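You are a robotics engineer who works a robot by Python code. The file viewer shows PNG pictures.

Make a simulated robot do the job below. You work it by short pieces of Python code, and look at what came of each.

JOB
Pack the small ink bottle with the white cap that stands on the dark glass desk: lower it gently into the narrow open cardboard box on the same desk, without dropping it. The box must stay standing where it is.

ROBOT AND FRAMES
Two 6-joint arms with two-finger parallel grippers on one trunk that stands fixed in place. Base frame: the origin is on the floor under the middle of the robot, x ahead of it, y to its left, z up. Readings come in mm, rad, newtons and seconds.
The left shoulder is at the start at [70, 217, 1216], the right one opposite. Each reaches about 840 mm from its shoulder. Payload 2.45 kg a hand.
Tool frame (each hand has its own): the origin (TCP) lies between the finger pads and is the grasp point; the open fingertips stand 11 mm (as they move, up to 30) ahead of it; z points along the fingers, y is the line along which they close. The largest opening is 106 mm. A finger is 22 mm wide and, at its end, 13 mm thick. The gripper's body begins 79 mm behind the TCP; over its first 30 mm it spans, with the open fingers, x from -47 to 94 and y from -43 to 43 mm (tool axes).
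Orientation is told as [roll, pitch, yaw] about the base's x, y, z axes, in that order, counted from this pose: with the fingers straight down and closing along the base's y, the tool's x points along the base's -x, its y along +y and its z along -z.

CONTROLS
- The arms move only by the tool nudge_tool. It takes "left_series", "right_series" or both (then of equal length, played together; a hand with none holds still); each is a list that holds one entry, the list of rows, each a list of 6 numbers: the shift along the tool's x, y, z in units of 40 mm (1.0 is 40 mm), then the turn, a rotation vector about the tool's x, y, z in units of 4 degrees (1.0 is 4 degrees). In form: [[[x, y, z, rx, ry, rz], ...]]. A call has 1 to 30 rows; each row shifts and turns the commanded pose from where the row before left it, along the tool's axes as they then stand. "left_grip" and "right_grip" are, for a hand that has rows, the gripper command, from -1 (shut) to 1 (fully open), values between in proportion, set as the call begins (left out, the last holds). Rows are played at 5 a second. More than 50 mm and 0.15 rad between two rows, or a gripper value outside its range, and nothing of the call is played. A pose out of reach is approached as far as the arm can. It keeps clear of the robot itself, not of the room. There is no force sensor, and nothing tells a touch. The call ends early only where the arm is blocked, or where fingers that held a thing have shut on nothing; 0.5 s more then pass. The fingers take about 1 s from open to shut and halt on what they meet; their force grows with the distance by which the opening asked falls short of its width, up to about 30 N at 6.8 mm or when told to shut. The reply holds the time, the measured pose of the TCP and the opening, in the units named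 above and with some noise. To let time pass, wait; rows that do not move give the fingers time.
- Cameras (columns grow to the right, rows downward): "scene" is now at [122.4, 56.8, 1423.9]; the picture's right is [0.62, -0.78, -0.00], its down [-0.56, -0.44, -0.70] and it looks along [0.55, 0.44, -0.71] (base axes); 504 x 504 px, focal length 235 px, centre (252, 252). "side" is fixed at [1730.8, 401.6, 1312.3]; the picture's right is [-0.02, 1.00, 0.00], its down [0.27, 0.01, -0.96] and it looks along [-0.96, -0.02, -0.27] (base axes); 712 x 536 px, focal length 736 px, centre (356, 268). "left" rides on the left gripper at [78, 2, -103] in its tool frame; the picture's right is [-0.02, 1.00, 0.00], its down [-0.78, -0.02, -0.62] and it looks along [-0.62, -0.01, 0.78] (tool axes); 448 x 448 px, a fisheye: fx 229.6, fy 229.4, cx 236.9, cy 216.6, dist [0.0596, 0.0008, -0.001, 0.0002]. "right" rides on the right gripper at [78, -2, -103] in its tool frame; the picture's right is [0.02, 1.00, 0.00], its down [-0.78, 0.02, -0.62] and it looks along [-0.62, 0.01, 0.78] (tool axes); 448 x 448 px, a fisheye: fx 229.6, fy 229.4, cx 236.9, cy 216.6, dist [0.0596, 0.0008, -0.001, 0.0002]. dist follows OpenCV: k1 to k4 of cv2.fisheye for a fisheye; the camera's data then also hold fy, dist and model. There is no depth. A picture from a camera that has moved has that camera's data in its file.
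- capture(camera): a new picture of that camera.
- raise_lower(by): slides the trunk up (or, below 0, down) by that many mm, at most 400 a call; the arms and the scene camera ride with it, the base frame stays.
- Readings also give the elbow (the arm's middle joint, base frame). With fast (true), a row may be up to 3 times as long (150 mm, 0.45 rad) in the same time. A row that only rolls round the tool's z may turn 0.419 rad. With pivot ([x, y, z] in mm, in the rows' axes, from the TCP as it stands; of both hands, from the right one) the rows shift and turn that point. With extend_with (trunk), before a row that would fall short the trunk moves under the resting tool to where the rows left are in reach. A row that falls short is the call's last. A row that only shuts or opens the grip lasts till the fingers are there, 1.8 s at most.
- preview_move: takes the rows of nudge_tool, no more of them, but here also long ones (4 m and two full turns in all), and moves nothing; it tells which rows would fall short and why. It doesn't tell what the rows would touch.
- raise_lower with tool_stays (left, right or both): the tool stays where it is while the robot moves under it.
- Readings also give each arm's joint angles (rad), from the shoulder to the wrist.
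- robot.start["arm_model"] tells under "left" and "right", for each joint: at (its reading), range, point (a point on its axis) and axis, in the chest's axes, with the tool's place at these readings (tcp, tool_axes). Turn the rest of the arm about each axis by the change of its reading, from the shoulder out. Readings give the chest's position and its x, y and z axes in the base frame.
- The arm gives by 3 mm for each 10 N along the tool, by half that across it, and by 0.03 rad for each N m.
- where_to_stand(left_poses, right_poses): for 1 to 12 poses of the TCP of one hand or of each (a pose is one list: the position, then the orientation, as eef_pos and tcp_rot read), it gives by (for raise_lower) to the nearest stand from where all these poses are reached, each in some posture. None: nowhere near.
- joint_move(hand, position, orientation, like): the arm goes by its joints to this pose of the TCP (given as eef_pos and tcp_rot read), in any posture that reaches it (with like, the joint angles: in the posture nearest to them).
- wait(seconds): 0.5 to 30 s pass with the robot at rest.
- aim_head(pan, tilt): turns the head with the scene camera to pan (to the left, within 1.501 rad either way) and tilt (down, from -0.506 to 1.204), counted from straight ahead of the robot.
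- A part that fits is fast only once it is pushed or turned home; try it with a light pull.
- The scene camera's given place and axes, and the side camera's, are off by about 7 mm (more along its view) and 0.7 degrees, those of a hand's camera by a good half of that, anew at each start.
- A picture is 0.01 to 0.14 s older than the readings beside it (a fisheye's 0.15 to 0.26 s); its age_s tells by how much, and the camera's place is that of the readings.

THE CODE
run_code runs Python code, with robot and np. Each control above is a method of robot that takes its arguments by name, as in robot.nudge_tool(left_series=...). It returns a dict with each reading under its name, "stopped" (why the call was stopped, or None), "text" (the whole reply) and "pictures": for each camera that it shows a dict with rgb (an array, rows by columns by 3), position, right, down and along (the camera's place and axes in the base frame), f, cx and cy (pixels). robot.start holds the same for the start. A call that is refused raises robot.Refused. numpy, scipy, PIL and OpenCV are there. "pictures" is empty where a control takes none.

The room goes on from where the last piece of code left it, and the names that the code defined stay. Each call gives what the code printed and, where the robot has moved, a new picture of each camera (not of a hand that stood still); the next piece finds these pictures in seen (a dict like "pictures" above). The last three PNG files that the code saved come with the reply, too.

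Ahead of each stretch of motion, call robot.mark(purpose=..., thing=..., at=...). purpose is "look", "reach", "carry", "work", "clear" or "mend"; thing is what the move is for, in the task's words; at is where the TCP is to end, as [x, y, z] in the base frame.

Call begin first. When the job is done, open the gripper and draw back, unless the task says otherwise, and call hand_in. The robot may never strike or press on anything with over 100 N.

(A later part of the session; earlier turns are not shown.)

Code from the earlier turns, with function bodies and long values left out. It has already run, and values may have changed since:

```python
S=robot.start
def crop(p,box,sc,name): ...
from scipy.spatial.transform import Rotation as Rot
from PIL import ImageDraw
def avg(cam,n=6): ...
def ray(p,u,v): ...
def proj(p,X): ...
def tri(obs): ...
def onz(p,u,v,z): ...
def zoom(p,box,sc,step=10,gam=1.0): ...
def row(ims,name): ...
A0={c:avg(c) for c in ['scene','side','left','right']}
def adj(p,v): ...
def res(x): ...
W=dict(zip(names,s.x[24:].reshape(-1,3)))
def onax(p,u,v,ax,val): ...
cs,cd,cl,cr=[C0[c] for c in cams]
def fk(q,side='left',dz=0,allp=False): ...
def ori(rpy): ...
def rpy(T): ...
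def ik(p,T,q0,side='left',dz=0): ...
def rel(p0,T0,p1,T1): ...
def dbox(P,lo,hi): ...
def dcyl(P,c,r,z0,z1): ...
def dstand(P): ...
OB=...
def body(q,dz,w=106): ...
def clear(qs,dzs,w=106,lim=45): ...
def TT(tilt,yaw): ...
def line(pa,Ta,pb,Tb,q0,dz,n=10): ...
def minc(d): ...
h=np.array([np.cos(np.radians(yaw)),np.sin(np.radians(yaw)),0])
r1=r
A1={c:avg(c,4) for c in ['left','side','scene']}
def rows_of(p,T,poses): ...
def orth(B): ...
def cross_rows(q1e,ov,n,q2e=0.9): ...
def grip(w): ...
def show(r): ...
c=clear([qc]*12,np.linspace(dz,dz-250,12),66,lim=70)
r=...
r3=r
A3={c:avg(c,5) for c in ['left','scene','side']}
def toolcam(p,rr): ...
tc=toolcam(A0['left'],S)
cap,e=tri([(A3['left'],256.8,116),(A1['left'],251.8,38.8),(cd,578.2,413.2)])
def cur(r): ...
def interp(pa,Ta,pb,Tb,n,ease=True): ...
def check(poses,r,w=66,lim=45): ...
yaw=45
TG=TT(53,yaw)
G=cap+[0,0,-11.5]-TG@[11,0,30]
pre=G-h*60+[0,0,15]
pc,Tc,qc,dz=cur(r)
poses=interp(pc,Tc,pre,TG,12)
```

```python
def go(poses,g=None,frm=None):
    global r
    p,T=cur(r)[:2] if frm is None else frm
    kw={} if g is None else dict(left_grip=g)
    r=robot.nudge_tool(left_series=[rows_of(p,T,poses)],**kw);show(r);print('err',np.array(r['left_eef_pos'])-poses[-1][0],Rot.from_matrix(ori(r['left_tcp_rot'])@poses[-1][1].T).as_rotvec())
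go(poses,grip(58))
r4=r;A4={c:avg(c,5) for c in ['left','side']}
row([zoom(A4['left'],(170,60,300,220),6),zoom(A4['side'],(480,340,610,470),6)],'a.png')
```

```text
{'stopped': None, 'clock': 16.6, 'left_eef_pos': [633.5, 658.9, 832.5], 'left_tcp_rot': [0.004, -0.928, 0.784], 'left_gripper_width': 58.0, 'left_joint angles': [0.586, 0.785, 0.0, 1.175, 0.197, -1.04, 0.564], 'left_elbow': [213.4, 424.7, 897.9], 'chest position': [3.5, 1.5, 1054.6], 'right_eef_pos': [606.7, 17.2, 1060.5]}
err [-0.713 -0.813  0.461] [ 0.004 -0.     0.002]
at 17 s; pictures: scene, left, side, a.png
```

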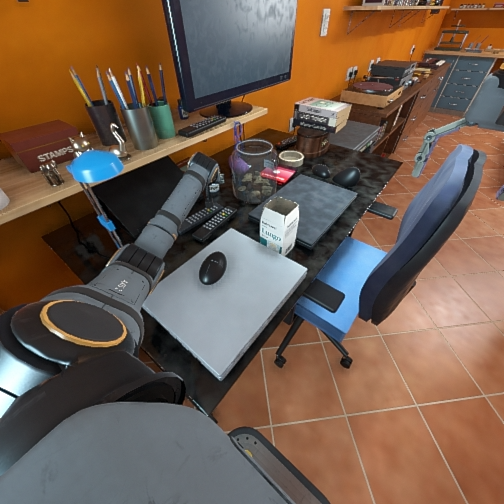

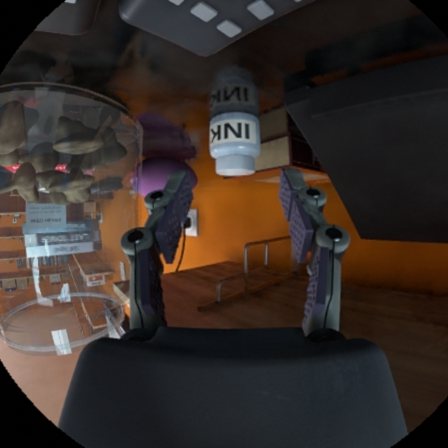

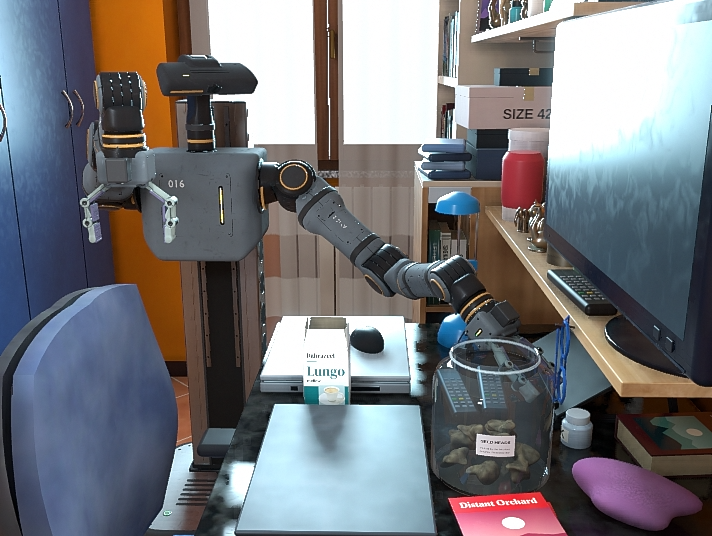

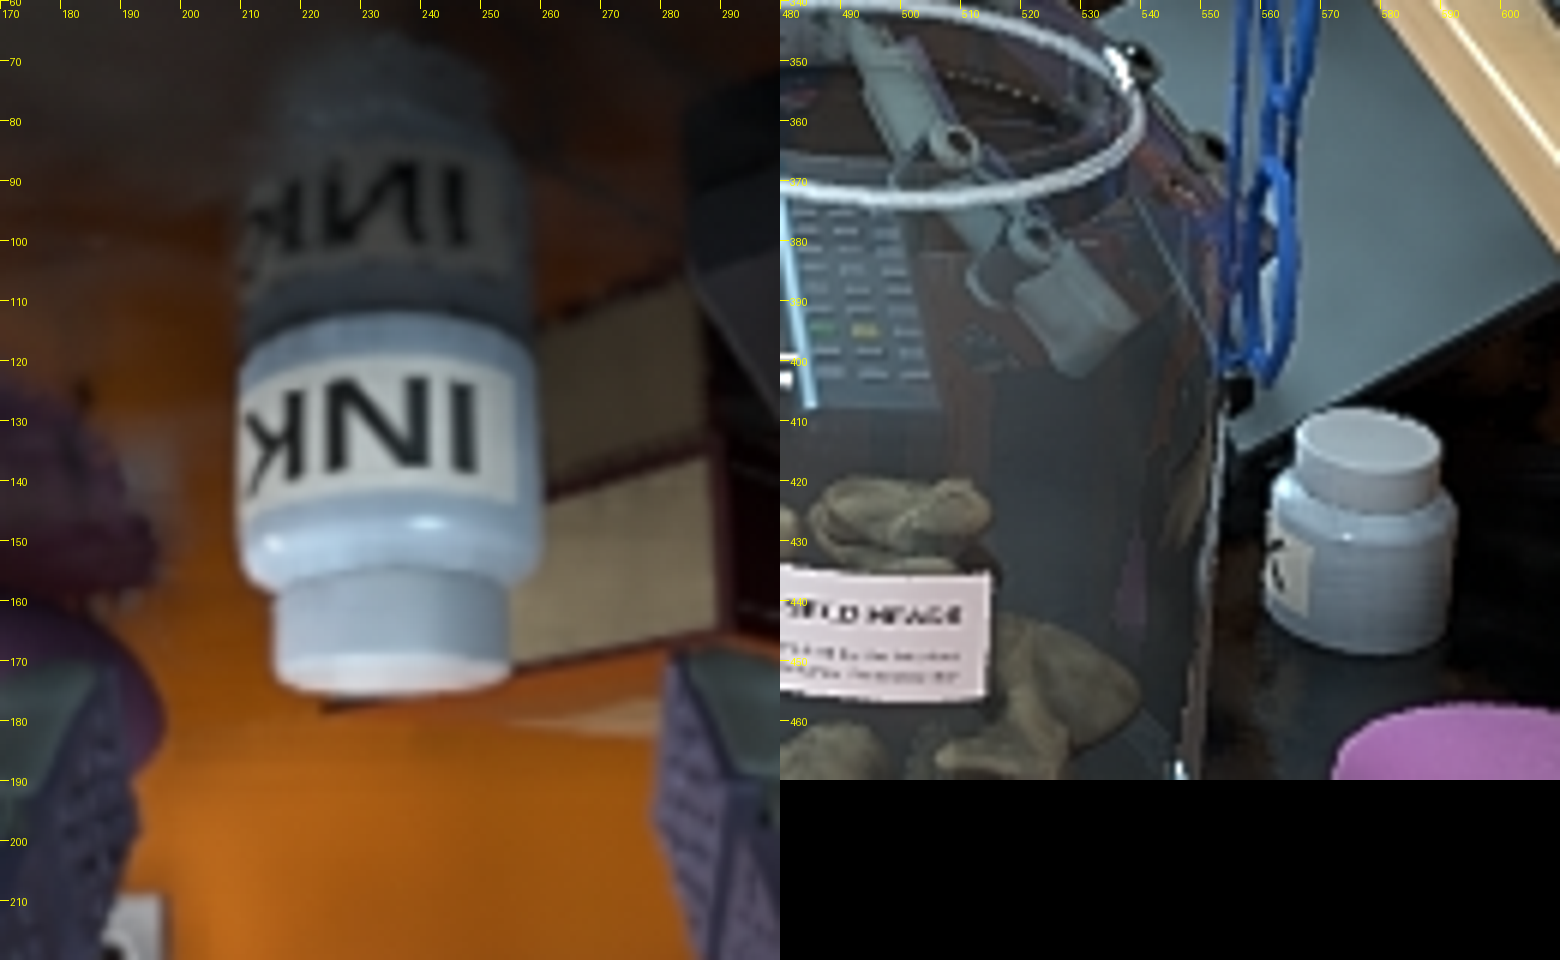

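```python
l4=A4['left'];pc,Tc,qc,dz=cur(r);tc=toolcam(l4,r);print(tc['position'])
print(tri([(l4,235.3,172.2),(A3['left'],256.8,116),(A1['left'],251.8,38.8)]))
print(tri([(l4,235.3,172.2),(cd,578.2,413.2)]))
cap,e=tri([(l4,235.3,172.2),(l4,235.3,172.2),(A3['left'],256.8,116),(A1['left'],251.8,38.8),(cd,578.2,413.2)]);print(cap,e)
def onplane(p,u,v,X,n):
    d=ray(p,u,v);return p['position']+d*((X-p['position'])@n)/(d@n)
for a,b in [((215.5,165),(255,164)),((209.8,146),(260.3,145))]:
    print('dia',np.linalg.norm(onplane(l4,*a,cap,h)-onplane(l4,*b,cap,h)))
print(onplane(l4,235.3,172.2,cap,h),onplane(l4,235,168.8,cap-17.7*h,h),onplane(l4,235,154.2,cap-17.7*h,h),onplane(l4,235,112,cap-22*h,h))
for uv,y in[((188.5,170.3),-29),((193.5,197.5),-29),((281.5,168.2),29),((278.5,196),29)]:print(onax(tc,*uv,1,y),onax(tc,*uv,0,11 if uv[1]<180 else -11))
print(proj(cd,pc+Tc@[11,-36,29]),proj(cd,pc+Tc@[-11,-36,29]))
```

```text
[  76.117    0.727 -102.805]
(array([692.7, 717.2, 798.3]), [array([1.6, 0.1]), array([0. , 0.2]), array([-0.7, -0.2])])
(array([689.3, 714. , 801.5]), [array([1.7, 2.6]), array([-0.9,  1.7])])
[689.6 713.9 800.6] [array([1.4, 1.7]), array([1.4, 1.7]), array([0.3, 0.6]), array([-0.5, -0.6]), array([-0.9,  2.3])]
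dia 35.898483607913626
dia 46.41173390382906
[690.501 712.999 798.962] [677.969 700.499 799.03 ] [677.811 700.657 786.593] [674.276 698.112 750.443]
[ 15.3 -29.   18.6] [ 11.  -31.1  27.3]
[ -5.8 -29.   21. ] [-11.  -30.9  28.9]
[ 8.6 29.  32.6] [11.  28.  27.8]
[-14.   29.   33.5] [-11.   28.   28.9]
[530.087 406.265] [538.069 398.536]
at 17 s; pictures: none, as the robot has not moved
```

```python
cap=np.array([692,714.7,799]);G=cap+[0,0,-11]-Tc@[11,-1.5,30]+0.5*h
poses=interp(pc,Tc,G,Tc,6);check(poses,r,58)
robot.mark(purpose="reach",thing="small ink bottle with the white cap",at=G.tolist())
go(poses)
r5=r;A5={c:avg(c,5) for c in ['left','side']}
row([zoom(A5['left'],(160,100,310,240),6,gam=.8),zoom(A5['side'],(520,360,620,460),8)],'a.png')
```

```text
ikerr 0.0 qend [ 1.02   0.659  0.     0.514  0.056 -0.732  0.338] {'desk': (38, 'tip', 5), 'shelf': (34, 'body', 3), 'jar': (27, 'fing', 5), 'mouse': (43, 'elbow', 2), 'rem': (24, 'cam', 5), 'stand': (20, 'tip', 2), 'book': (32, 'tip', 5)}
every row is in reach
{'stopped': None, 'clock': 19.2, 'left_eef_pos': [681.3, 703.8, 815.6], 'left_tcp_rot': [0.003, -0.927, 0.79], 'left_gripper_width': 58.0, 'left_joint angles': [1.021, 0.658, 0.0, 0.517, 0.054, -0.733, 0.342], 'left_elbow': [286.1, 401.3, 958.4], 'chest position': [4.2, 2.4, 1055.6], 'right_eef_pos': [608.0, 15.8, 1062.5]}
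err [2.258 0.072 0.809] [-0.001  0.     0.005]
at 19 s; pictures: scene, left, side, a.png
```

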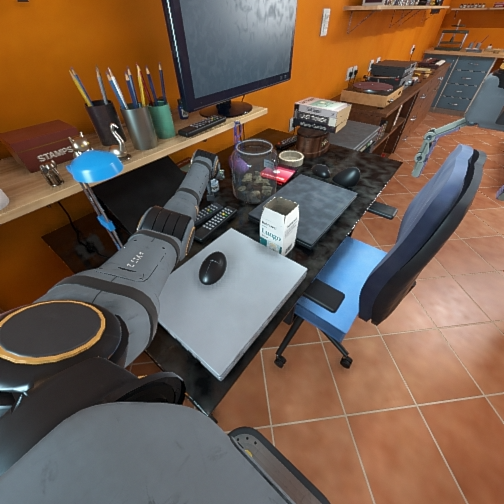

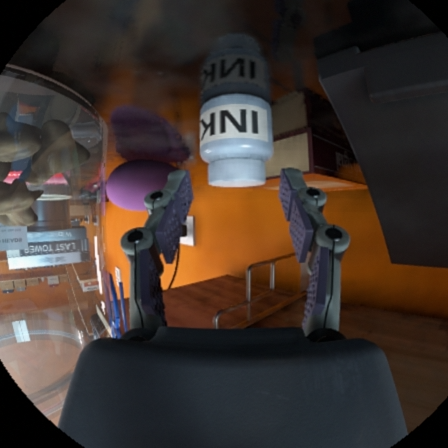

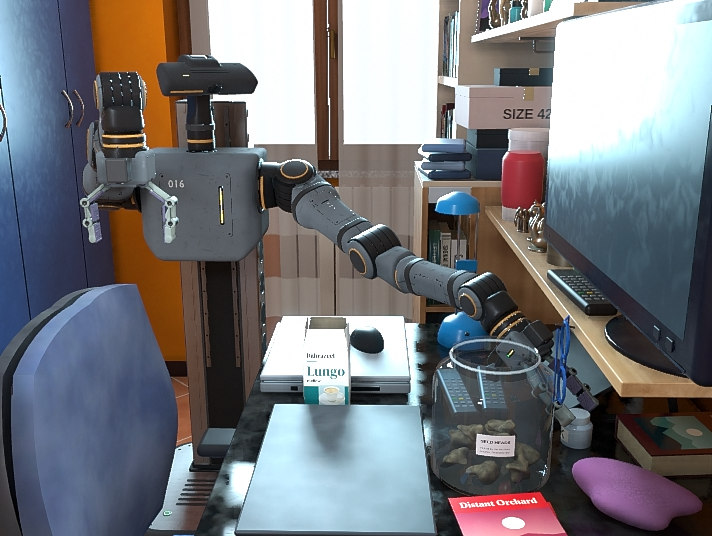

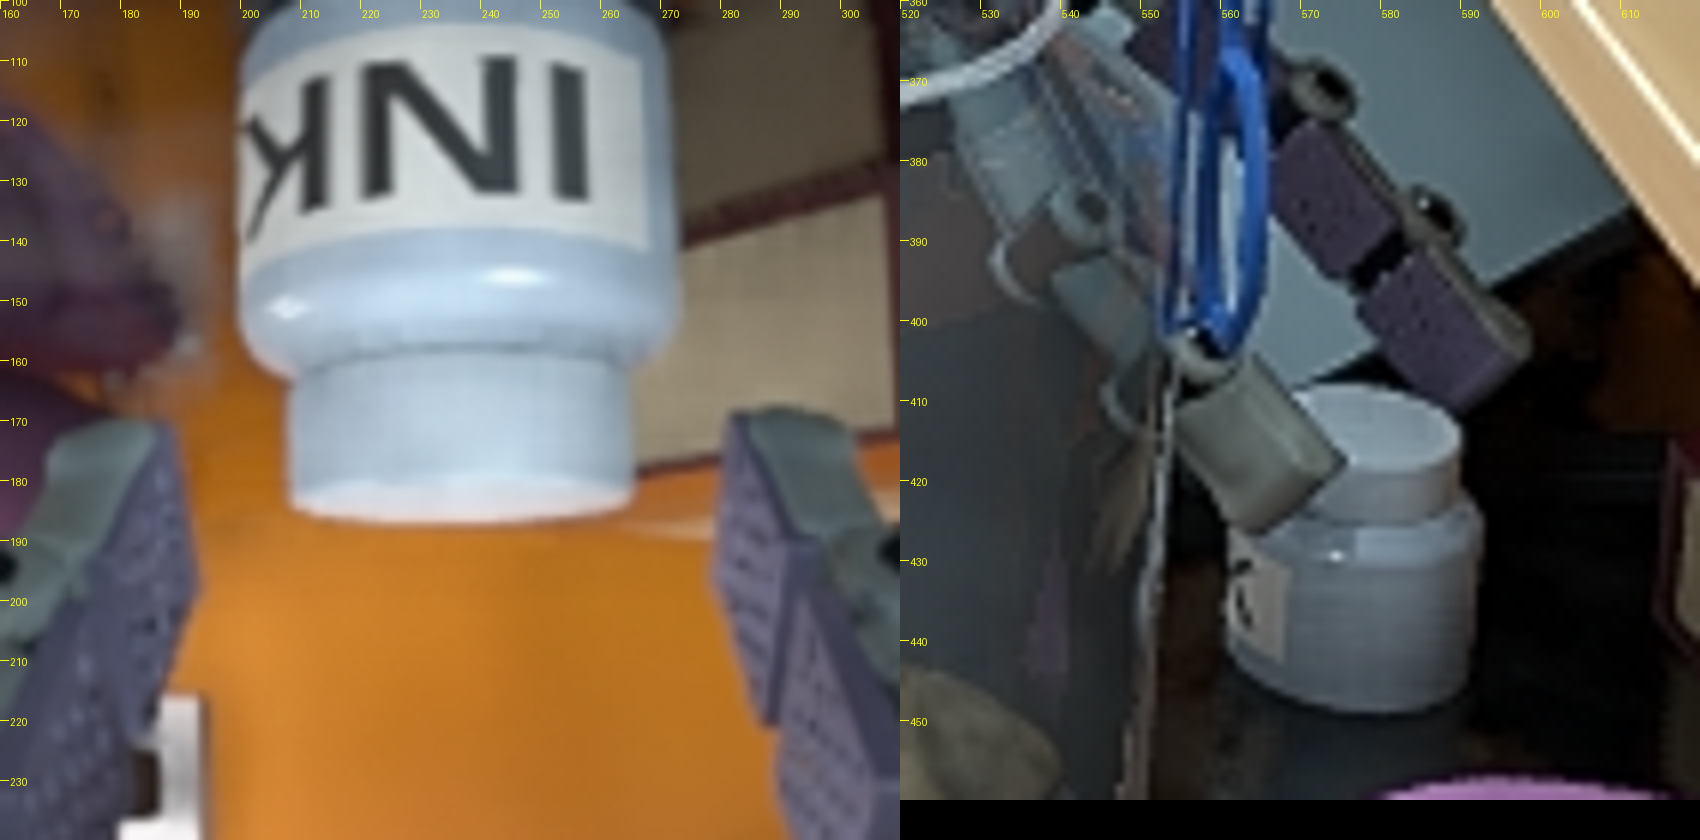

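```python
r=robot.nudge_tool(left_series=[[[0]*6]],left_grip=grip(26));show(r)
r6=r;A6={c:avg(c,5) for c in ['left','side']}
row([zoom(A6['left'],(160,80,310,240),6,gam=.8),zoom(A6['side'],(520,360,620,460),8)],'a.png')
```

```text
{'stopped': None, 'clock': 19.9, 'left_eef_pos': [679.4, 704.4, 816.7], 'left_tcp_rot': [0.001, -0.925, 0.787], 'left_gripper_width': 35.7, 'left_joint angles': [1.021, 0.66, 0.0, 0.515, 0.058, -0.733, 0.339], 'left_elbow': [286.1, 401.3, 958.4], 'chest position': [4.2, 2.4, 1055.6], 'right_eef_pos': [608.0, 15.8, 1062.5]}
at 20 s; pictures: scene, left, side, a.png
```

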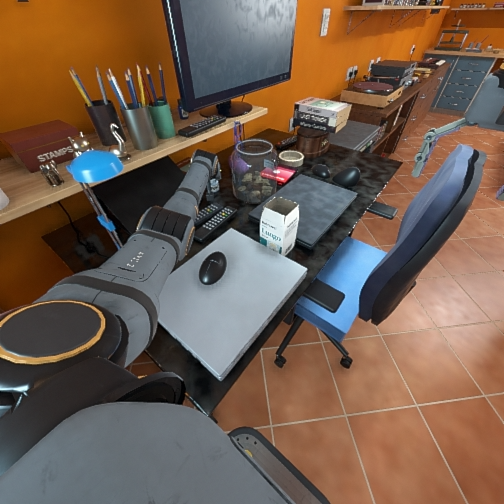

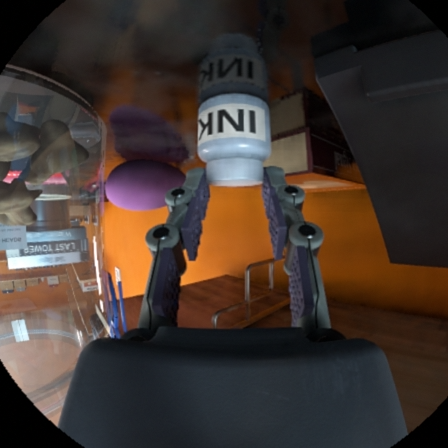

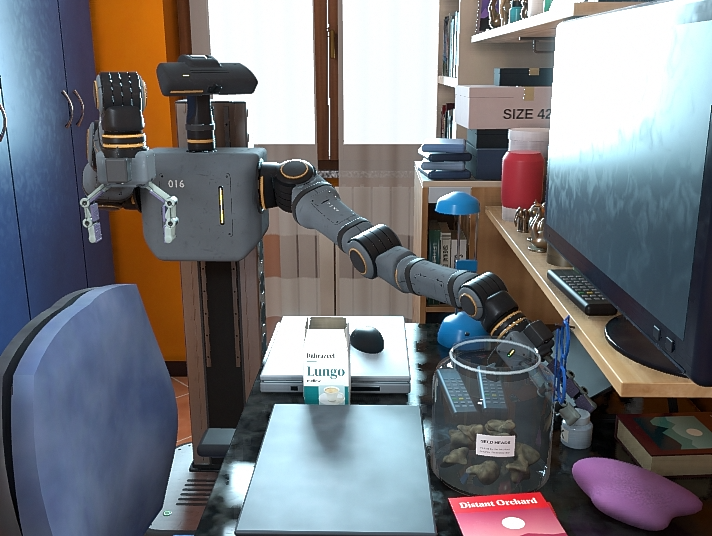

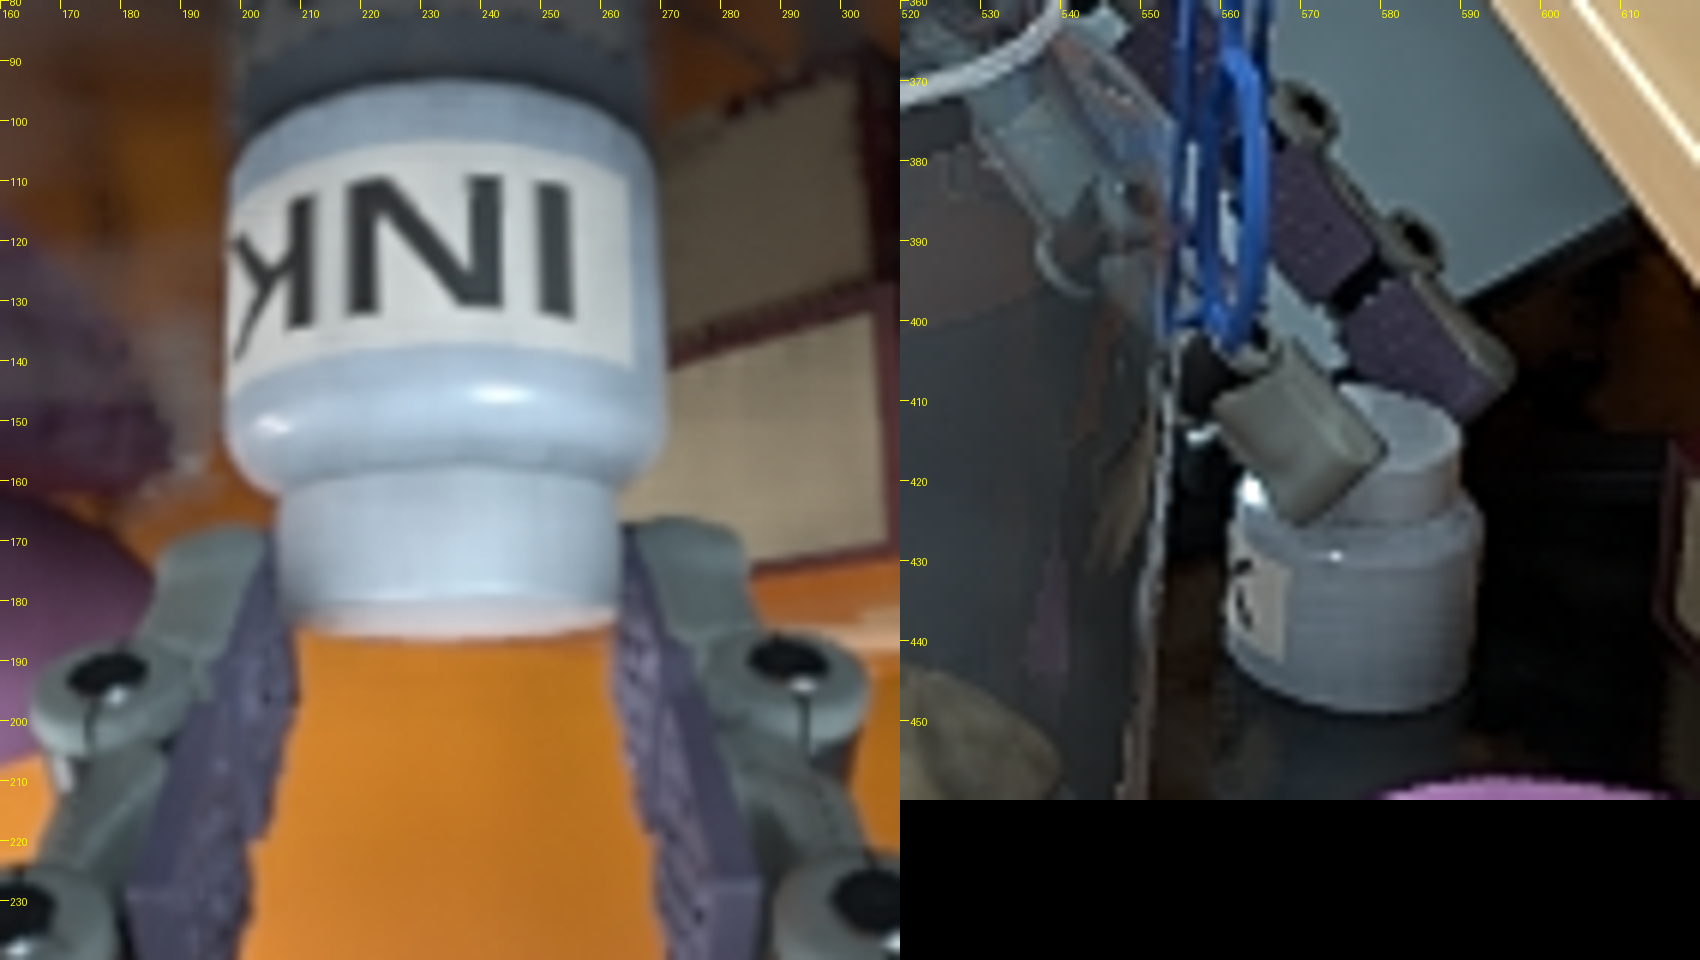

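```python
pc,Tc,qc,dz=cur(r);Gz=816.0;Tg=Tc.copy()
def pose_for(xy,yaw,lift=0):
    T=Rot.from_euler('z',yaw-45,degrees=True).as_matrix()@Tg;o=T@[11,0,30];return np.array([xy[0]-o[0],xy[1]-o[1],Gz+lift]),T
for d in (dz,-80,0):
  for xy in [(572,440),(575,460),(578,480)]:
    for yw in (0,10,20,30,40):
        p,T=pose_for(xy,yw);q,e=ik(p+[-3,-2,4],T,[.2,.9,0,1.8,.5,-1.2,.8],dz=d)
        print(round(d),xy,yw,q.round(2),round(e,1),{k:v[:2] for k,v in clear([q],d,52,lim=32).items()})
for d in (dz,-80,0,50,100):
    for p in [(575,460,822),(570,322,910),(570,322,995)]:
        q,e=ik(np.array(p),TT(0,40),[.8,.5,0,1.2,0,-1.7,.2],dz=d);print(round(d),p,q.round(2),round(e,1),clear([q],d,36,lim=60).get('lamp'))
```

```text
-161 (572, 440) 0 [-0.31  1.57  0.    1.93  0.79 -0.52  0.85] 16.3 {'lamp': (-6, 'fore'), 'stem': (26, 'elbow'), 'box': (25, 'fing'), 'slap': (12, 'cam'), 'mouse': (-6, 'cam'), 'dlap': (31, 'tip')}
-161 (572, 440) 10 [-0.32  1.57  0.    2.02  0.54 -0.68  1.19] 4.5 {'lamp': (4, 'fore'), 'box': (20, 'fing'), 'slap': (12, 'cam'), 'mouse': (-23, 'cam')}
-161 (572, 440) 20 [-0.09  1.12  0.    2.06  0.42 -1.06  0.94] 0.0 {'box': (15, 'fing'), 'slap': (12, 'cam'), 'mouse': (-23, 'cam')}
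-161 (572, 440) 30 [ 0.05  0.81  0.    2.05  0.19 -1.32  0.85] 0.0 {'box': (2, 'body'), 'slap': (12, 'cam'), 'mouse': (-13, 'cam')}
-161 (572, 440) 40 [ 0.15  0.56  0.    2.02 -0.07 -1.48  0.8 ] 0.0 {'desk': (4, 'upper'), 'box': (-12, 'body'), 'slap': (-21, 'upper'), 'mouse': (8, 'fore'), 'dlap': (28, 'tip')}
-161 (575, 460) 0 [-0.31  1.57  0.    1.86  0.9  -0.48  0.72] 17.9 {'lamp': (-13, 'fore'), 'stem': (19, 'elbow'), 'slap': (12, 'cam'), 'mouse': (15, 'cam'), 'dlap': (27, 'tip'), 'rem': (31, 'tip')}
-161 (575, 460) 10 [-0.32  1.57  0.    1.96  0.6  -0.64  1.13] 7.7 {'lamp': (-3, 'fore'), 'stem': (29, 'elbow'), 'slap': (12, 'cam'), 'mouse': (-15, 'cam'), 'dlap': (31, 'tip')}
-161 (575, 460) 20 [-0.13  1.23  0.    2.01  0.47 -0.98  0.99] 0.0 {'box': (31, 'body'), 'slap': (12, 'cam'), 'mouse': (-23, 'cam')}
-161 (575, 460) 30 [ 0.03  0.9   0.    2.01  0.25 -1.26  0.89] 0.0 {'box': (18, 'body'), 'slap': (12, 'cam'), 'mouse': (-20, 'cam'), 'dlap': (29, 'tip')}
-161 (575, 460) 40 [ 0.15  0.65  0.    1.98  0.   -1.44  0.84] 0.0 {'desk': (19, 'upper'), 'box': (3, 'body'), 'slap': (-8, 'upper'), 'mouse': (1, 'cam'), 'dlap': (25, 'tip')}
-161 (578, 480) 0 [-0.3   1.57  0.    1.79  1.04 -0.44  0.58] 18.3 {'lamp': (-19, 'fore'), 'stem': (12, 'fore'), 'slap': (13, 'cam'), 'dlap': (24, 'tip'), 'rem': (16, 'tip')}
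-161 (578, 480) 10 [-0.31  1.57  0.    1.9   0.66 -0.6   1.05] 9.9 {'lamp': (-10, 'fore'), 'stem': (23, 'elbow'), 'slap': (12, 'cam'), 'mouse': (5, 'cam'), 'dlap': (27, 'tip'), 'rem': (19, 'tip')}
-161 (578, 480) 20 [-0.17  1.32  0.    1.96  0.52 -0.89  1.03] 0.0 {'slap': (12, 'cam'), 'mouse': (-21, 'cam'), 'dlap': (31, 'tip'), 'rem': (21, 'tip')}
-161 (578, 480) 30 [ 0.02  0.98  0.    1.97  0.31 -1.2   0.92] 0.0 {'slap': (12, 'cam'), 'mouse': (-17, 'cam'), 'dlap': (27, 'tip'), 'rem': (23, 'tip')}
-161 (578, 480) 40 [ 0.14  0.73  0.    1.94  0.07 -1.4   0.87] 0.0 {'box': (15, 'body'), 'slap': (6, 'upper'), 'mouse': (1, 'cam'), 'dlap': (23, 'tip'), 'rem': (25, 'tip')}
-80 (572, 440) 0 [-0.28  1.17  0.    1.84  0.7  -0.53  0.52] 0.0 {'lamp': (23, 'fore'), 'box': (29, 'fing'), 'slap': (12, 'cam'), 'mouse': (1, 'cam')}
-80 (572, 440) 10 [-0.22  1.02  0.    1.9   0.43 -0.74  0.71] 0.0 {'box': (22, 'fing'), 'slap': (12, 'cam'), 'mouse': (-23, 'cam')}
-80 (572, 440) 20 [-0.13  0.83  0.    1.93  0.22 -0.95  0.78] 0.0 {'box': (15, 'fing'), 'slap': (12, 'cam'), 'mouse': (-23, 'cam')}
-80 (572, 440) 30 [-0.04  0.63  0.    1.93  0.02 -1.13  0.81] 0.0 {'box': (2, 'body'), 'slap': (12, 'cam'), 'mouse': (-13, 'cam')}
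-80 (572, 440) 40 [ 0.04  0.46  0.    1.89 -0.2  -1.26  0.84] 0.0 {'box': (-12, 'body'), 'slap': (12, 'cam'), 'mouse': (15, 'cam'), 'dlap': (28, 'tip')}
-80 (575, 460) 0 [-0.28  1.2   0.    1.78  0.8  -0.48  0.45] 0.0 {'lamp': (12, 'fore'), 'slap': (12, 'cam'), 'mouse': (21, 'cam')}
-80 (575, 460) 10 [-0.22  1.07  0.    1.85  0.49 -0.68  0.71] 0.0 {'slap': (12, 'cam'), 'mouse': (-10, 'cam')}
-80 (575, 460) 20 [-0.14  0.89  0.    1.89  0.28 -0.9   0.8 ] 0.0 {'box': (31, 'body'), 'slap': (12, 'cam'), 'mouse': (-23, 'cam')}
-80 (575, 460) 30 [-0.05  0.71  0.    1.89  0.07 -1.09  0.84] 0.0 {'box': (18, 'body'), 'slap': (12, 'cam'), 'mouse': (-20, 'cam'), 'dlap': (29, 'tip')}
-80 (575, 460) 40 [ 0.05  0.53  0.    1.86 -0.13 -1.23  0.87] 0.0 {'box': (3, 'body'), 'slap': (12, 'cam'), 'mouse': (1, 'cam'), 'dlap': (25, 'tip')}
-80 (578, 480) 0 [-0.27  1.22  0.    1.72  0.91 -0.45  0.34] 0.0 {'lamp': (4, 'fore'), 'stem': (25, 'fore'), 'slap': (14, 'cam'), 'rem': (20, 'tip')}
-80 (578, 480) 10 [-0.22  1.11  0.    1.8   0.55 -0.63  0.67] 0.0 {'lamp': (27, 'fore'), 'slap': (12, 'cam'), 'mouse': (10, 'cam'), 'rem': (21, 'tip')}
-80 (578, 480) 20 [-0.14  0.95  0.    1.84  0.33 -0.85  0.8 ] 0.0 {'slap': (12, 'cam'), 'mouse': (-21, 'cam'), 'dlap': (31, 'tip'), 'rem': (21, 'tip')}
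-80 (578, 480) 30 [-0.04  0.77  0.    1.85  0.13 -1.04  0.85] 0.0 {'slap': (12, 'cam'), 'mouse': (-17, 'cam'), 'dlap': (27, 'tip'), 'rem': (23, 'tip')}
-80 (578, 480) 40 [ 0.05  0.6   0.    1.82 -0.08 -1.2   0.89] 0.0 {'box': (15, 'body'), 'slap': (12, 'cam'), 'mouse': (1, 'cam'), 'dlap': (23, 'tip'), 'rem': (25, 'tip')}
0 (572, 440) 0 [-0.19  0.83  0.    1.65  0.71 -0.51  0.13] 0.0 {'box': (29, 'fing'), 'slap': (12, 'cam'), 'mouse': (1, 'cam')}
0 (572, 440) 10 [-0.18  0.73  0.    1.71  0.35 -0.63  0.47] 0.0 {'box': (22, 'fing'), 'slap': (12, 'cam'), 'mouse': (-23, 'cam')}
0 (572, 440) 20 [-0.13  0.61  0.    1.74  0.09 -0.78  0.67] 0.0 {'box': (15, 'fing'), 'slap': (12, 'cam'), 'mouse': (-23, 'cam')}
0 (572, 440) 30 [-0.07  0.48  0.    1.74 -0.13 -0.92  0.79] 0.0 {'box': (2, 'body'), 'slap': (12, 'cam'), 'mouse': (-13, 'cam')}
0 (572, 440) 40 [ 0.    0.35  0.    1.7  -0.32 -1.04  0.9 ] 0.0 {'box': (-12, 'body'), 'slap': (12, 'cam'), 'mouse': (15, 'cam'), 'dlap': (28, 'tip')}
0 (575, 460) 0 [-0.17  0.86  0.    1.6   0.82 -0.49  0.05] 0.0 {'lamp': (31, 'fore'), 'slap': (12, 'cam'), 'mouse': (21, 'cam')}
0 (575, 460) 10 [-0.16  0.78  0.    1.66  0.42 -0.59  0.44] 0.0 {'slap': (12, 'cam'), 'mouse': (-10, 'cam')}
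0 (575, 460) 20 [-0.12  0.66  0.    1.7   0.14 -0.74  0.67] 0.0 {'box': (31, 'body'), 'slap': (12, 'cam'), 'mouse': (-23, 'cam')}
0 (575, 460) 30 [-0.06  0.54  0.    1.7  -0.08 -0.89  0.8 ] 0.0 {'box': (18, 'body'), 'slap': (12, 'cam'), 'mouse': (-20, 'cam'), 'dlap': (29, 'tip')}
0 (575, 460) 40 [ 0.01  0.41  0.    1.67 -0.27 -1.02  0.91] 0.0 {'box': (3, 'body'), 'slap': (12, 'cam'), 'mouse': (1, 'cam'), 'dlap': (25, 'tip')}
0 (578, 480) 0 [-0.15  0.88  0.    1.53  0.93 -0.47 -0.06] 0.0 {'lamp': (21, 'fore'), 'slap': (14, 'cam'), 'rem': (20, 'tip')}
0 (578, 480) 10 [-0.15  0.81  0.    1.61  0.49 -0.56  0.39] 0.0 {'slap': (12, 'cam'), 'mouse': (10, 'cam'), 'rem': (21, 'tip')}
0 (578, 480) 20 [-0.11  0.71  0.    1.65  0.2  -0.7   0.65] 0.0 {'slap': (12, 'cam'), 'mouse': (-21, 'cam'), 'dlap': (31, 'tip'), 'rem': (21, 'tip')}
0 (578, 480) 30 [-0.05  0.59  0.    1.66 -0.03 -0.85  0.8 ] 0.0 {'slap': (12, 'cam'), 'mouse': (-17, 'cam'), 'dlap': (27, 'tip'), 'rem': (23, 'tip')}
0 (578, 480) 40 [ 0.02  0.47  0.    1.63 -0.22 -0.99  0.92] 0.0 {'box': (15, 'body'), 'slap': (12, 'cam'), 'mouse': (1, 'cam'), 'dlap': (23, 'tip'), 'rem': (25, 'tip')}
-161 (575, 460, 822) [ 0.89  0.55  0.    1.08  0.38 -2.01  0.43] 6.4 None
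-161 (570, 322, 910) [ 0.69  0.55  0.    1.66  0.73 -2.01  0.85] 77.6 None
-161 (570, 322, 995) [ 0.78  0.69  0.    1.74  0.98 -2.01  0.97] 104.8 None
-80 (575, 460, 822) [ 0.78  0.52  0.    1.03  0.38 -1.86  0.43] 0.0 None
-80 (570, 322, 910) [ 0.67  0.37  0.    1.51  0.42 -2.01  0.7 ] 45.9 None
-80 (570, 322, 995) [ 0.7   0.55  0.    1.67  0.75 -2.01  0.85] 78.9 None
0 (575, 460, 822) [ 0.74  0.48  0.    0.86  0.35 -1.65  0.39] 0.0 None
0 (570, 322, 910) [ 0.65  0.28  0.    1.37  0.25 -2.01  0.64] 5.8 None
0 (570, 322, 995) [ 0.67  0.38  0.    1.52  0.44 -2.01  0.71] 48.2 None
50 (575, 460, 822) [ 0.77  0.44  0.    0.67  0.31 -1.49  0.35] 0.0 None
50 (570, 322, 910) [ 0.6   0.26  0.    1.3   0.23 -1.91  0.62] 0.0 None
50 (570, 322, 995) [ 0.66  0.31  0.    1.42  0.31 -2.01  0.66] 24.3 None
100 (575, 460, 822) [ 0.96  0.4   0.    0.19  0.24 -1.19  0.27] 2.2 None
100 (570, 322, 910) [ 0.57  0.24  0.    1.2   0.21 -1.78  0.61] 0.0 None
100 (570, 322, 995) [ 0.64  0.27  0.    1.35  0.24 -2.    0.63] 0.0 None
at 20 s; pictures: none, as the robot has not moved
```

```python
from scipy.interpolate import PchipInterpolator
def spline(way,n):
    way=np.array(way,float);d=np.r_[0,np.cumsum(np.linalg.norm(np.diff(way[:,:3],axis=0),axis=1))];f=PchipInterpolator(d/d[-1],way)
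    ss=np.linspace(0,1,n+1)[1:];return f(0.3*ss+0.7*(3*ss**2-2*ss**3))
def bclear(pts):
    best={}
    for x,y,l,_ in pts:
        P=np.array([[x+23.2*np.cos(a),y+23.2*np.sin(a),755+l+zz] for a in np.linspace(0,6.28,16) for zz in(0,30)])
        for k,f in OB.items(): best[k]=min(best.get(k,1e9),round(f(P).min()))
    return {k:v for k,v in best.items() if v<45}
b0=pc+Tc@[11,0,30]
pts=spline([(b0[0],b0[1],0.5,45),(b0[0]-3,b0[1]-3,10,45),(655,675,32,45),(618,632,46,44),(588,560,50,36)],14)
poses=[pose_for(w[:2],w[3],w[2]) for w in pts];check(poses,r,36);print(bclear(pts))
q=qc;qs=[];ds=np.linspace(dz,20,8)
for d in ds: q,e=ik(poses[-1][0]+[-3,-2,4],poses[-1][1],[.2,.8,0,1.7,.2,-1.2,.8],dz=d);qs.append(q)
print(clear(qs,ds,36))
pts2=spline([(588,560,50,36),(578,490,50,8),(575,460,38,0),(575,458,0,0)],12);qs=[]
for w in pts2:
    a,B=pose_for(w[:2],w[3],w[2]);q,e=ik(a+[-3,-2,4],B,q,dz=20);qs.append(q)
print(clear(qs,20,36),bclear(pts2),np.array(qs).round(2))
```

```text
ikerr 0.0 qend [ 0.138  1.141  0.     1.801  0.479 -1.183  0.906] {'shelf': (19, 'body', 2), 'lamp': (24, 'fore', 13), 'stem': (31, 'elbow', 13), 'jar': (36, 'body', 0), 'mouse': (42, 'cam', 13), 'rem': (33, 'cam', 0), 'stand': (33, 'fing', 0), 'book': (42, 'tip', 0)}
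every row is in reach
{'desk': 7, 'rem': 19, 'stand': 23, 'book': 40}
{'lamp': (20, 'fore', 3), 'stem': (31, 'elbow', 0), 'mouse': (42, 'cam', 7)}
{'desk': (39, 'tip', 11), 'lamp': (-1, 'fore', 5), 'slap': (12, 'cam', 11), 'mouse': (19, 'cam', 11), 'dlap': (41, 'tip', 11), 'rem': (39, 'tip', 11)} {'desk': 0, 'slap': 27, 'dlap': 20, 'rem': 29} [[ 0.02  0.76  0.    1.55  0.14 -0.83  0.82]
 [-0.03  0.8   0.    1.57  0.21 -0.78  0.77]
 [-0.07  0.84  0.    1.6   0.29 -0.72  0.71]
 [-0.12  0.88  0.    1.62  0.39 -0.65  0.62]
 [-0.15  0.92  0.    1.64  0.5  -0.59  0.52]
 [-0.18  0.95  0.    1.65  0.61 -0.55  0.4 ]
 [-0.2   0.95  0.    1.66  0.73 -0.51  0.25]
 [-0.19  0.92  0.    1.65  0.8  -0.5   0.13]
 [-0.18  0.89  0.    1.62  0.8  -0.5   0.09]
 [-0.17  0.85  0.    1.59  0.81 -0.49  0.04]
 [-0.16  0.81  0.    1.56  0.82 -0.48 -0.01]
 [-0.15  0.79  0.    1.54  0.83 -0.47 -0.04]]
at 20 s; pictures: scene, side
```

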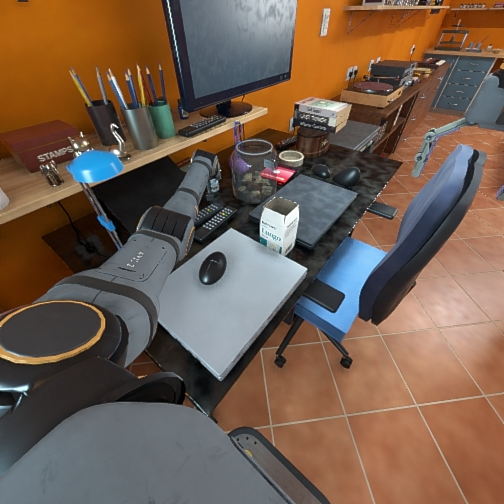

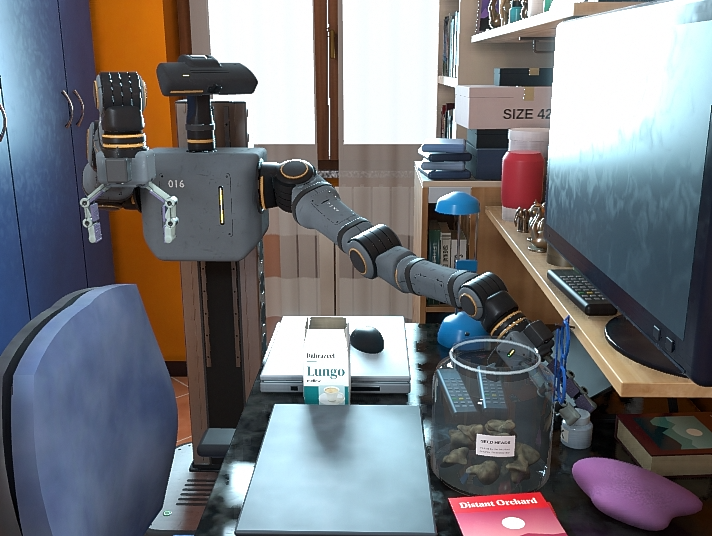

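```python
u=np.random.default_rng(0).normal(size=(1500,3));u/=np.linalg.norm(u,axis=1)[:,None];u[:,2]=abs(u[:,2])
MP=(u*[53,35,36])@Rot.from_euler('z',10,degrees=True).as_matrix().T+[370,386,791]
from scipy.spatial import cKDTree
mt=cKDTree(MP);OB['mouse']=lambda P:mt.query(P)[0]
for spot,yw in [((577,485),38),((577,485),41),((580,488),40)]:
    pts=spline([(b0[0],b0[1],0.5,45),(b0[0]-5,b0[1]-5,8,45),(655,675,28,45),(618,630,45,44),(590,560,50,43),(*spot,50,yw)],18)
    poses=[pose_for(w[:2],w[3],w[2]) for w in pts];check(poses,r,36);print(bclear(pts))
    qs=[];ds=np.linspace(dz,-50,6)
    for d in ds: q,e=ik(poses[-1][0]+[-3,-2,4],poses[-1][1],[.2,.8,0,1.7,.2,-1.2,.8],dz=d);qs.append(q)
    print(clear(qs,ds,36));qs=[]
    for l in (40,20,0):
        a,B=pose_for(spot,yw,l);q,e=ik(a+[-3,-2,4],B,q,dz=-50);qs.append(q)
    print(clear(qs,-50,52),bclear([(*spot,0,0)]),'\n')
```

```text
ikerr 0.0 qend [ 0.197  0.877  0.     1.986  0.236 -1.452  0.882] {'desk': (43, 'tip', 0), 'shelf': (23, 'body', 2), 'stem': (43, 'elbow', 8), 'jar': (37, 'fing', 3), 'box': (24, 'body', 17), 'slap': (35, 'upper', 17), 'mouse': (44, 'cam', 17), 'rem': (32, 'cam', 0), 'stand': (32, 'fing', 0), 'book': (42, 'tip', 0)}
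every row is in reach
{'desk': 5, 'slap': 35, 'dlap': 29, 'rem': 17, 'stand': 21, 'book': 41}
{'box': (24, 'body', 5), 'slap': (35, 'upper', 0), 'mouse': (44, 'cam', 0)}
{'desk': (40, 'tip', 2), 'box': (23, 'body', 0), 'slap': (12, 'cam', 2), 'mouse': (7, 'cam', 2), 'dlap': (24, 'tip', 2), 'rem': (22, 'tip', 2)} {'desk': 0, 'slap': 32, 'dlap': 19, 'rem': 12} 

ikerr 0.0 qend [ 0.235  0.797  0.     1.974  0.152 -1.508  0.862] {'desk': (43, 'tip', 0), 'shelf': (23, 'body', 2), 'stem': (43, 'elbow', 8), 'jar': (37, 'fing', 3), 'box': (19, 'body', 17), 'slap': (19, 'upper', 17), 'rem': (32, 'cam', 0), 'stand': (32, 'fing', 0), 'book': (42, 'tip', 0)}
every row is in reach
{'desk': 5, 'slap': 35, 'dlap': 29, 'rem': 17, 'stand': 21, 'book': 41}
{'box': (18, 'body', 0), 'slap': (19, 'upper', 0)}
{'desk': (40, 'tip', 2), 'box': (18, 'body', 2), 'slap': (12, 'cam', 2), 'mouse': (15, 'cam', 2), 'dlap': (23, 'tip', 2), 'rem': (22, 'tip', 2)} {'desk': 0, 'slap': 32, 'dlap': 19, 'rem': 12} 

ikerr 0.0 qend [ 0.233  0.818  0.     1.962  0.18  -1.483  0.858] {'desk': (43, 'tip', 0), 'shelf': (23, 'body', 2), 'stem': (43, 'elbow', 8), 'jar': (37, 'fing', 3), 'box': (22, 'body', 17), 'slap': (23, 'upper', 17), 'rem': (32, 'cam', 0), 'stand': (32, 'fing', 0), 'book': (42, 'tip', 0)}
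every row is in reach
{'desk': 5, 'slap': 39, 'dlap': 28, 'rem': 17, 'stand': 21, 'book': 41}
{'box': (21, 'body', 0), 'slap': (23, 'upper', 0)}
{'desk': (40, 'tip', 2), 'box': (21, 'body', 2), 'slap': (12, 'cam', 2), 'mouse': (13, 'cam', 2), 'dlap': (21, 'tip', 2), 'rem': (21, 'tip', 2)} {'desk': 0, 'slap': 36, 'dlap': 17, 'rem': 9}
at 20 s; pictures: scene, side
```

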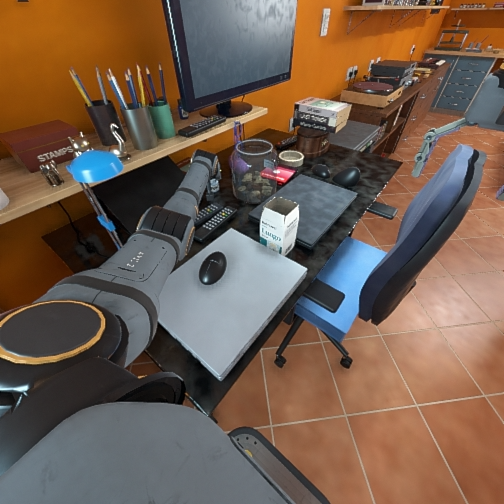

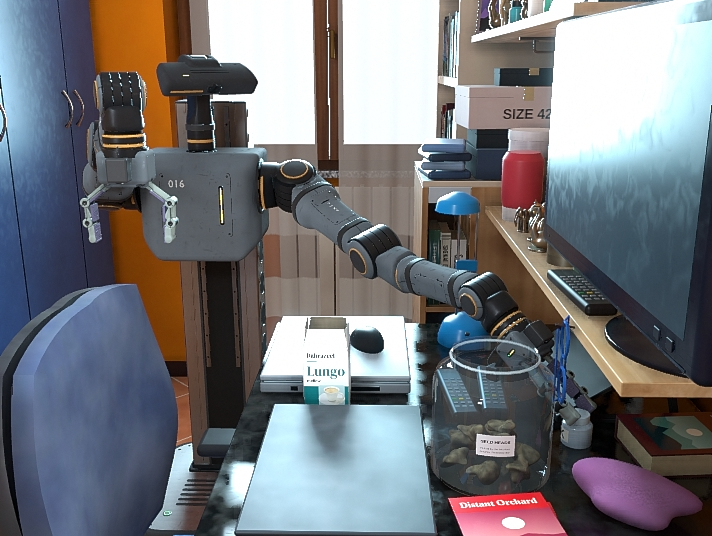

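```python
spot=(580,487);yw=41
pts=spline([(b0[0],b0[1],0.7,45),(b0[0]-5,b0[1]-5,8,45),(655,675,28,45),(618,630,45,44),(594,570,50,43),(584,520,50,yw)],16)
poses=[pose_for(w[:2],w[3],w[2]) for w in pts]
robot.mark(purpose="carry",thing="small ink bottle with the white cap",at=pose_for(spot,yw)[0].tolist())
go(poses)
r7=r;A7={c:avg(c,4) for c in ['left','side']}
row([zoom(A7['left'],(160,80,310,240),5,gam=.8),zoom(A7['side'],(300,240,500,440),4)],'a.png')
```

```text
{'stopped': None, 'clock': 24.5, 'left_eef_pos': [570.2, 508.4, 863.2], 'left_tcp_rot': [-0.001, -0.922, 0.719], 'left_gripper_width': 35.7, 'left_joint angles': [0.229, 0.899, 0.0, 1.89, 0.243, -1.41, 0.887], 'left_elbow': [140.2, 452.3, 882.1], 'chest position': [3.8, 2.2, 1055.6], 'right_eef_pos': [607.6, 15.7, 1062.2]}
err [-0.752 -0.181 -2.8  ] [-0.003  0.001  0.   ]
at 25 s; pictures: scene, left, side, a.png
```

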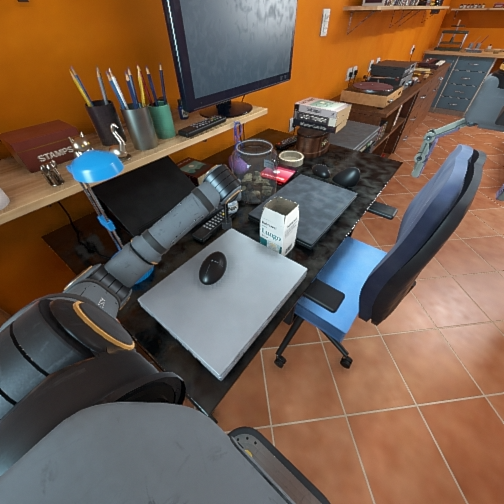

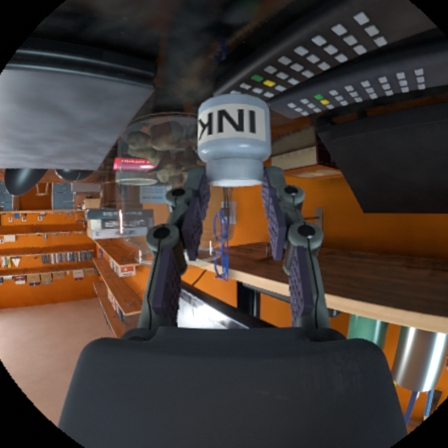

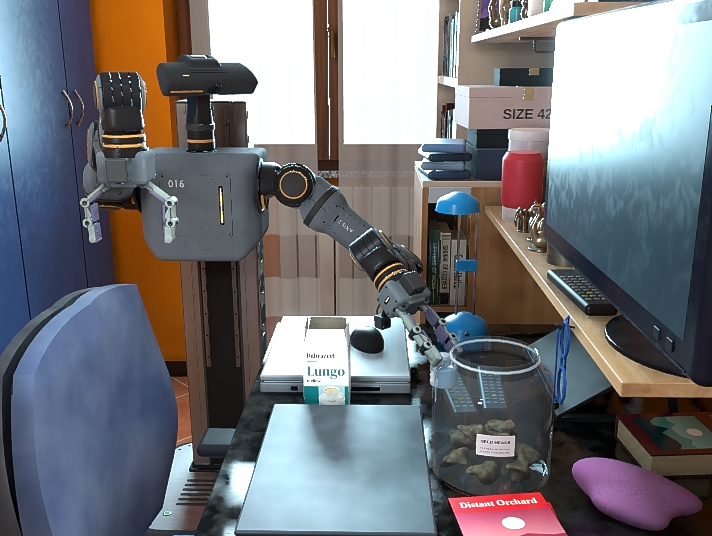

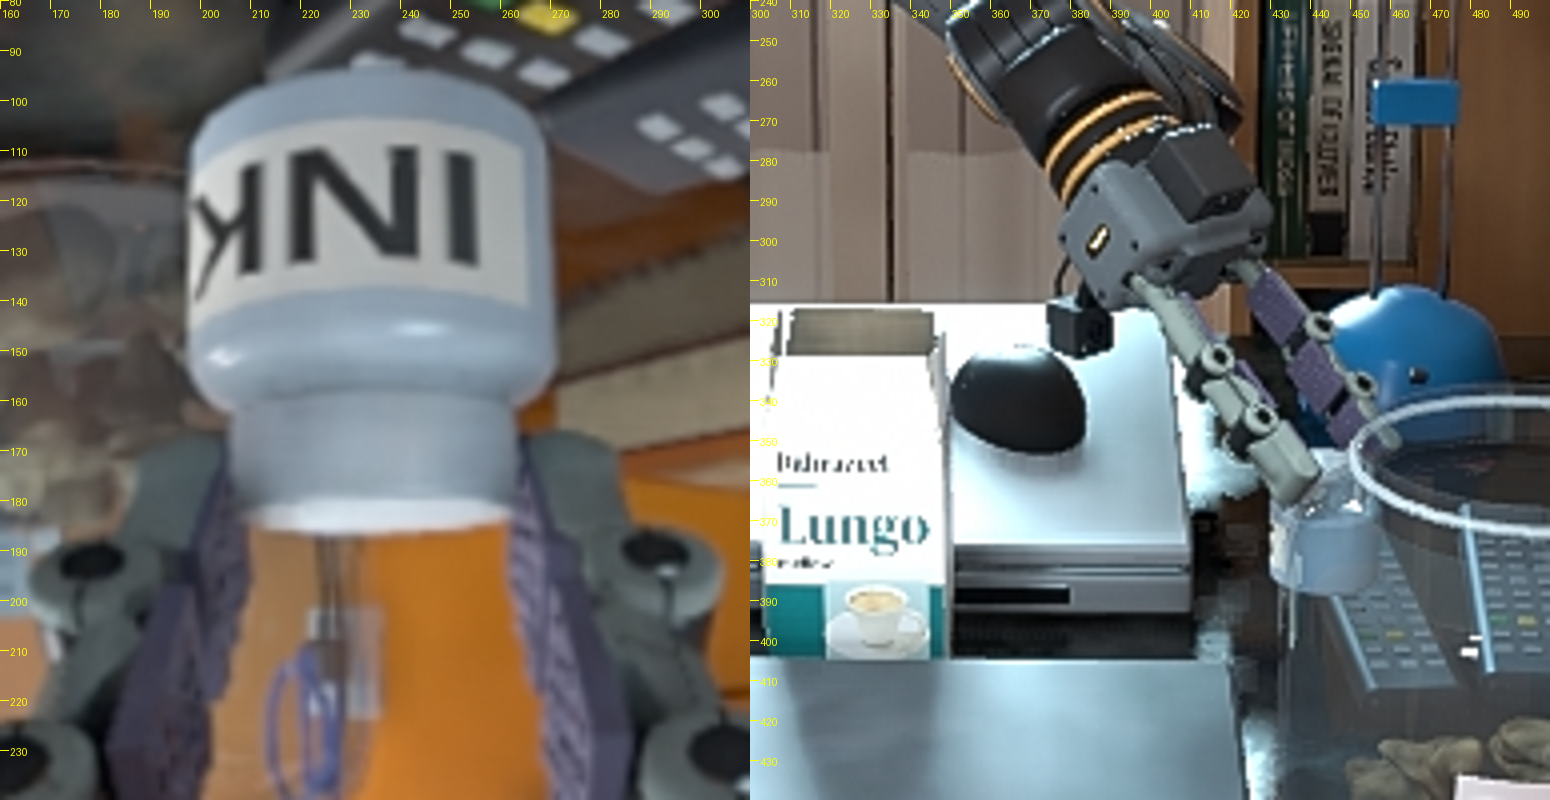

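```python
l7=A7['left']
print('dlap corner',onz(l7,157,70,777),'remote edge',onz(l7,214,94,768),onz(l7,262,47,768),onz(l7,300,12,768),'r1',onz(l7,269.5,83.5,770))
r=robot.raise_lower(by=115,tool_stays="left");show(r)
def meanpose(n=8):
    rs=[robot.capture(camera='left') for i in range(n)]
    p=dict(rs[-1]['pictures']['left']);ps=[x['pictures']['left'] for x in rs];p['rgb']=np.mean([q['rgb'].astype(float) for q in ps],0)
    print(np.std([q['position'] for q in ps],0),rs[0].keys())
    return p
l8=meanpose()
```

```text
dlap corner [599.4 468.2 777. ] remote edge [620.3 526.5 768. ] [552.8 513.5 768. ] [519.3 506.1 768. ] r1 [577.2 546.8 770. ]
{'stopped': None, 'clock': 27.1, 'left_eef_pos': [571.7, 507.6, 863.3], 'left_tcp_rot': [-0.001, -0.922, 0.719], 'left_gripper_width': 35.7, 'left_joint angles': [0.082, 0.712, 0.0, 1.747, 0.026, -1.164, 0.911], 'left_elbow': [117.3, 409.6, 949.6], 'chest position': [4.6, 2.6, 1170.2], 'right_eef_pos': [607.7, 16.4, 1175.3]}
[0. 0. 0.] dict_keys(['stopped', 'text', 'taken', 'pictures'])
at 27 s; pictures: scene, right, side
```

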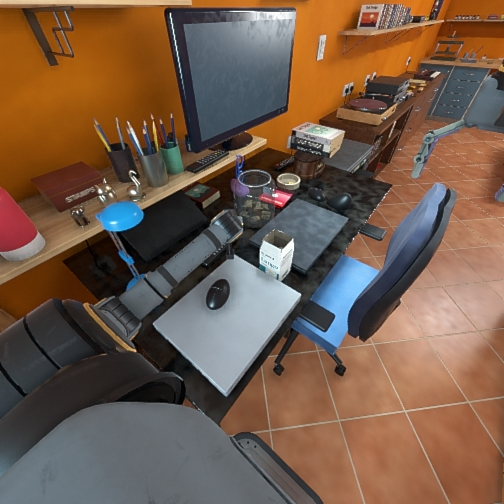

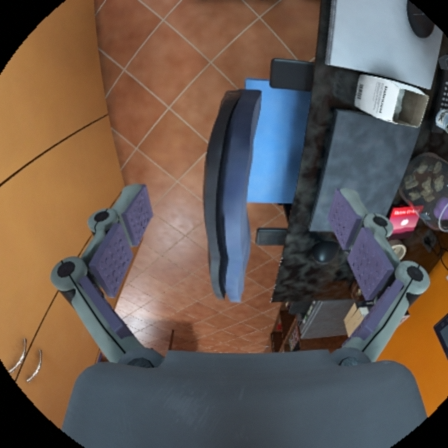

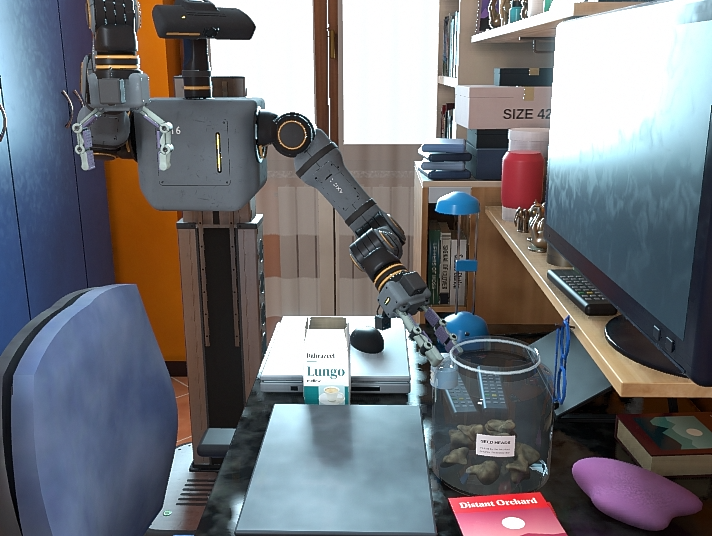

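```python
def overlay(p,box,sc,curves,gam=1.0,step=10):
    im=zoom(p,box,sc,step,gam);d=ImageDraw.Draw(im)
    for c,col in curves:
        uv=(proj(p,np.array(c,float))-box[:2])*sc;d.line([tuple(x) for x in uv],fill=col,width=1)
    return im
def circ(x,y,z,rad): return [(x+rad*np.cos(a),y+rad*np.sin(a),z) for a in np.linspace(0,2*np.pi,40)]
spot=(580,484)
cv=[(circ(*spot,751,23.2),'red'),([(619,400,777),(619,477,777),(700,477,777),(619,477,777),(619,477,751)],'lime')]
row([overlay(l8,(90,0,370,140),4,cv,gam=.55,step=20),overlay(cl,(180,110,300,200),5,cv,gam=.6)],'a.png')
```

```text
at 27 s; pictures: a.png
```

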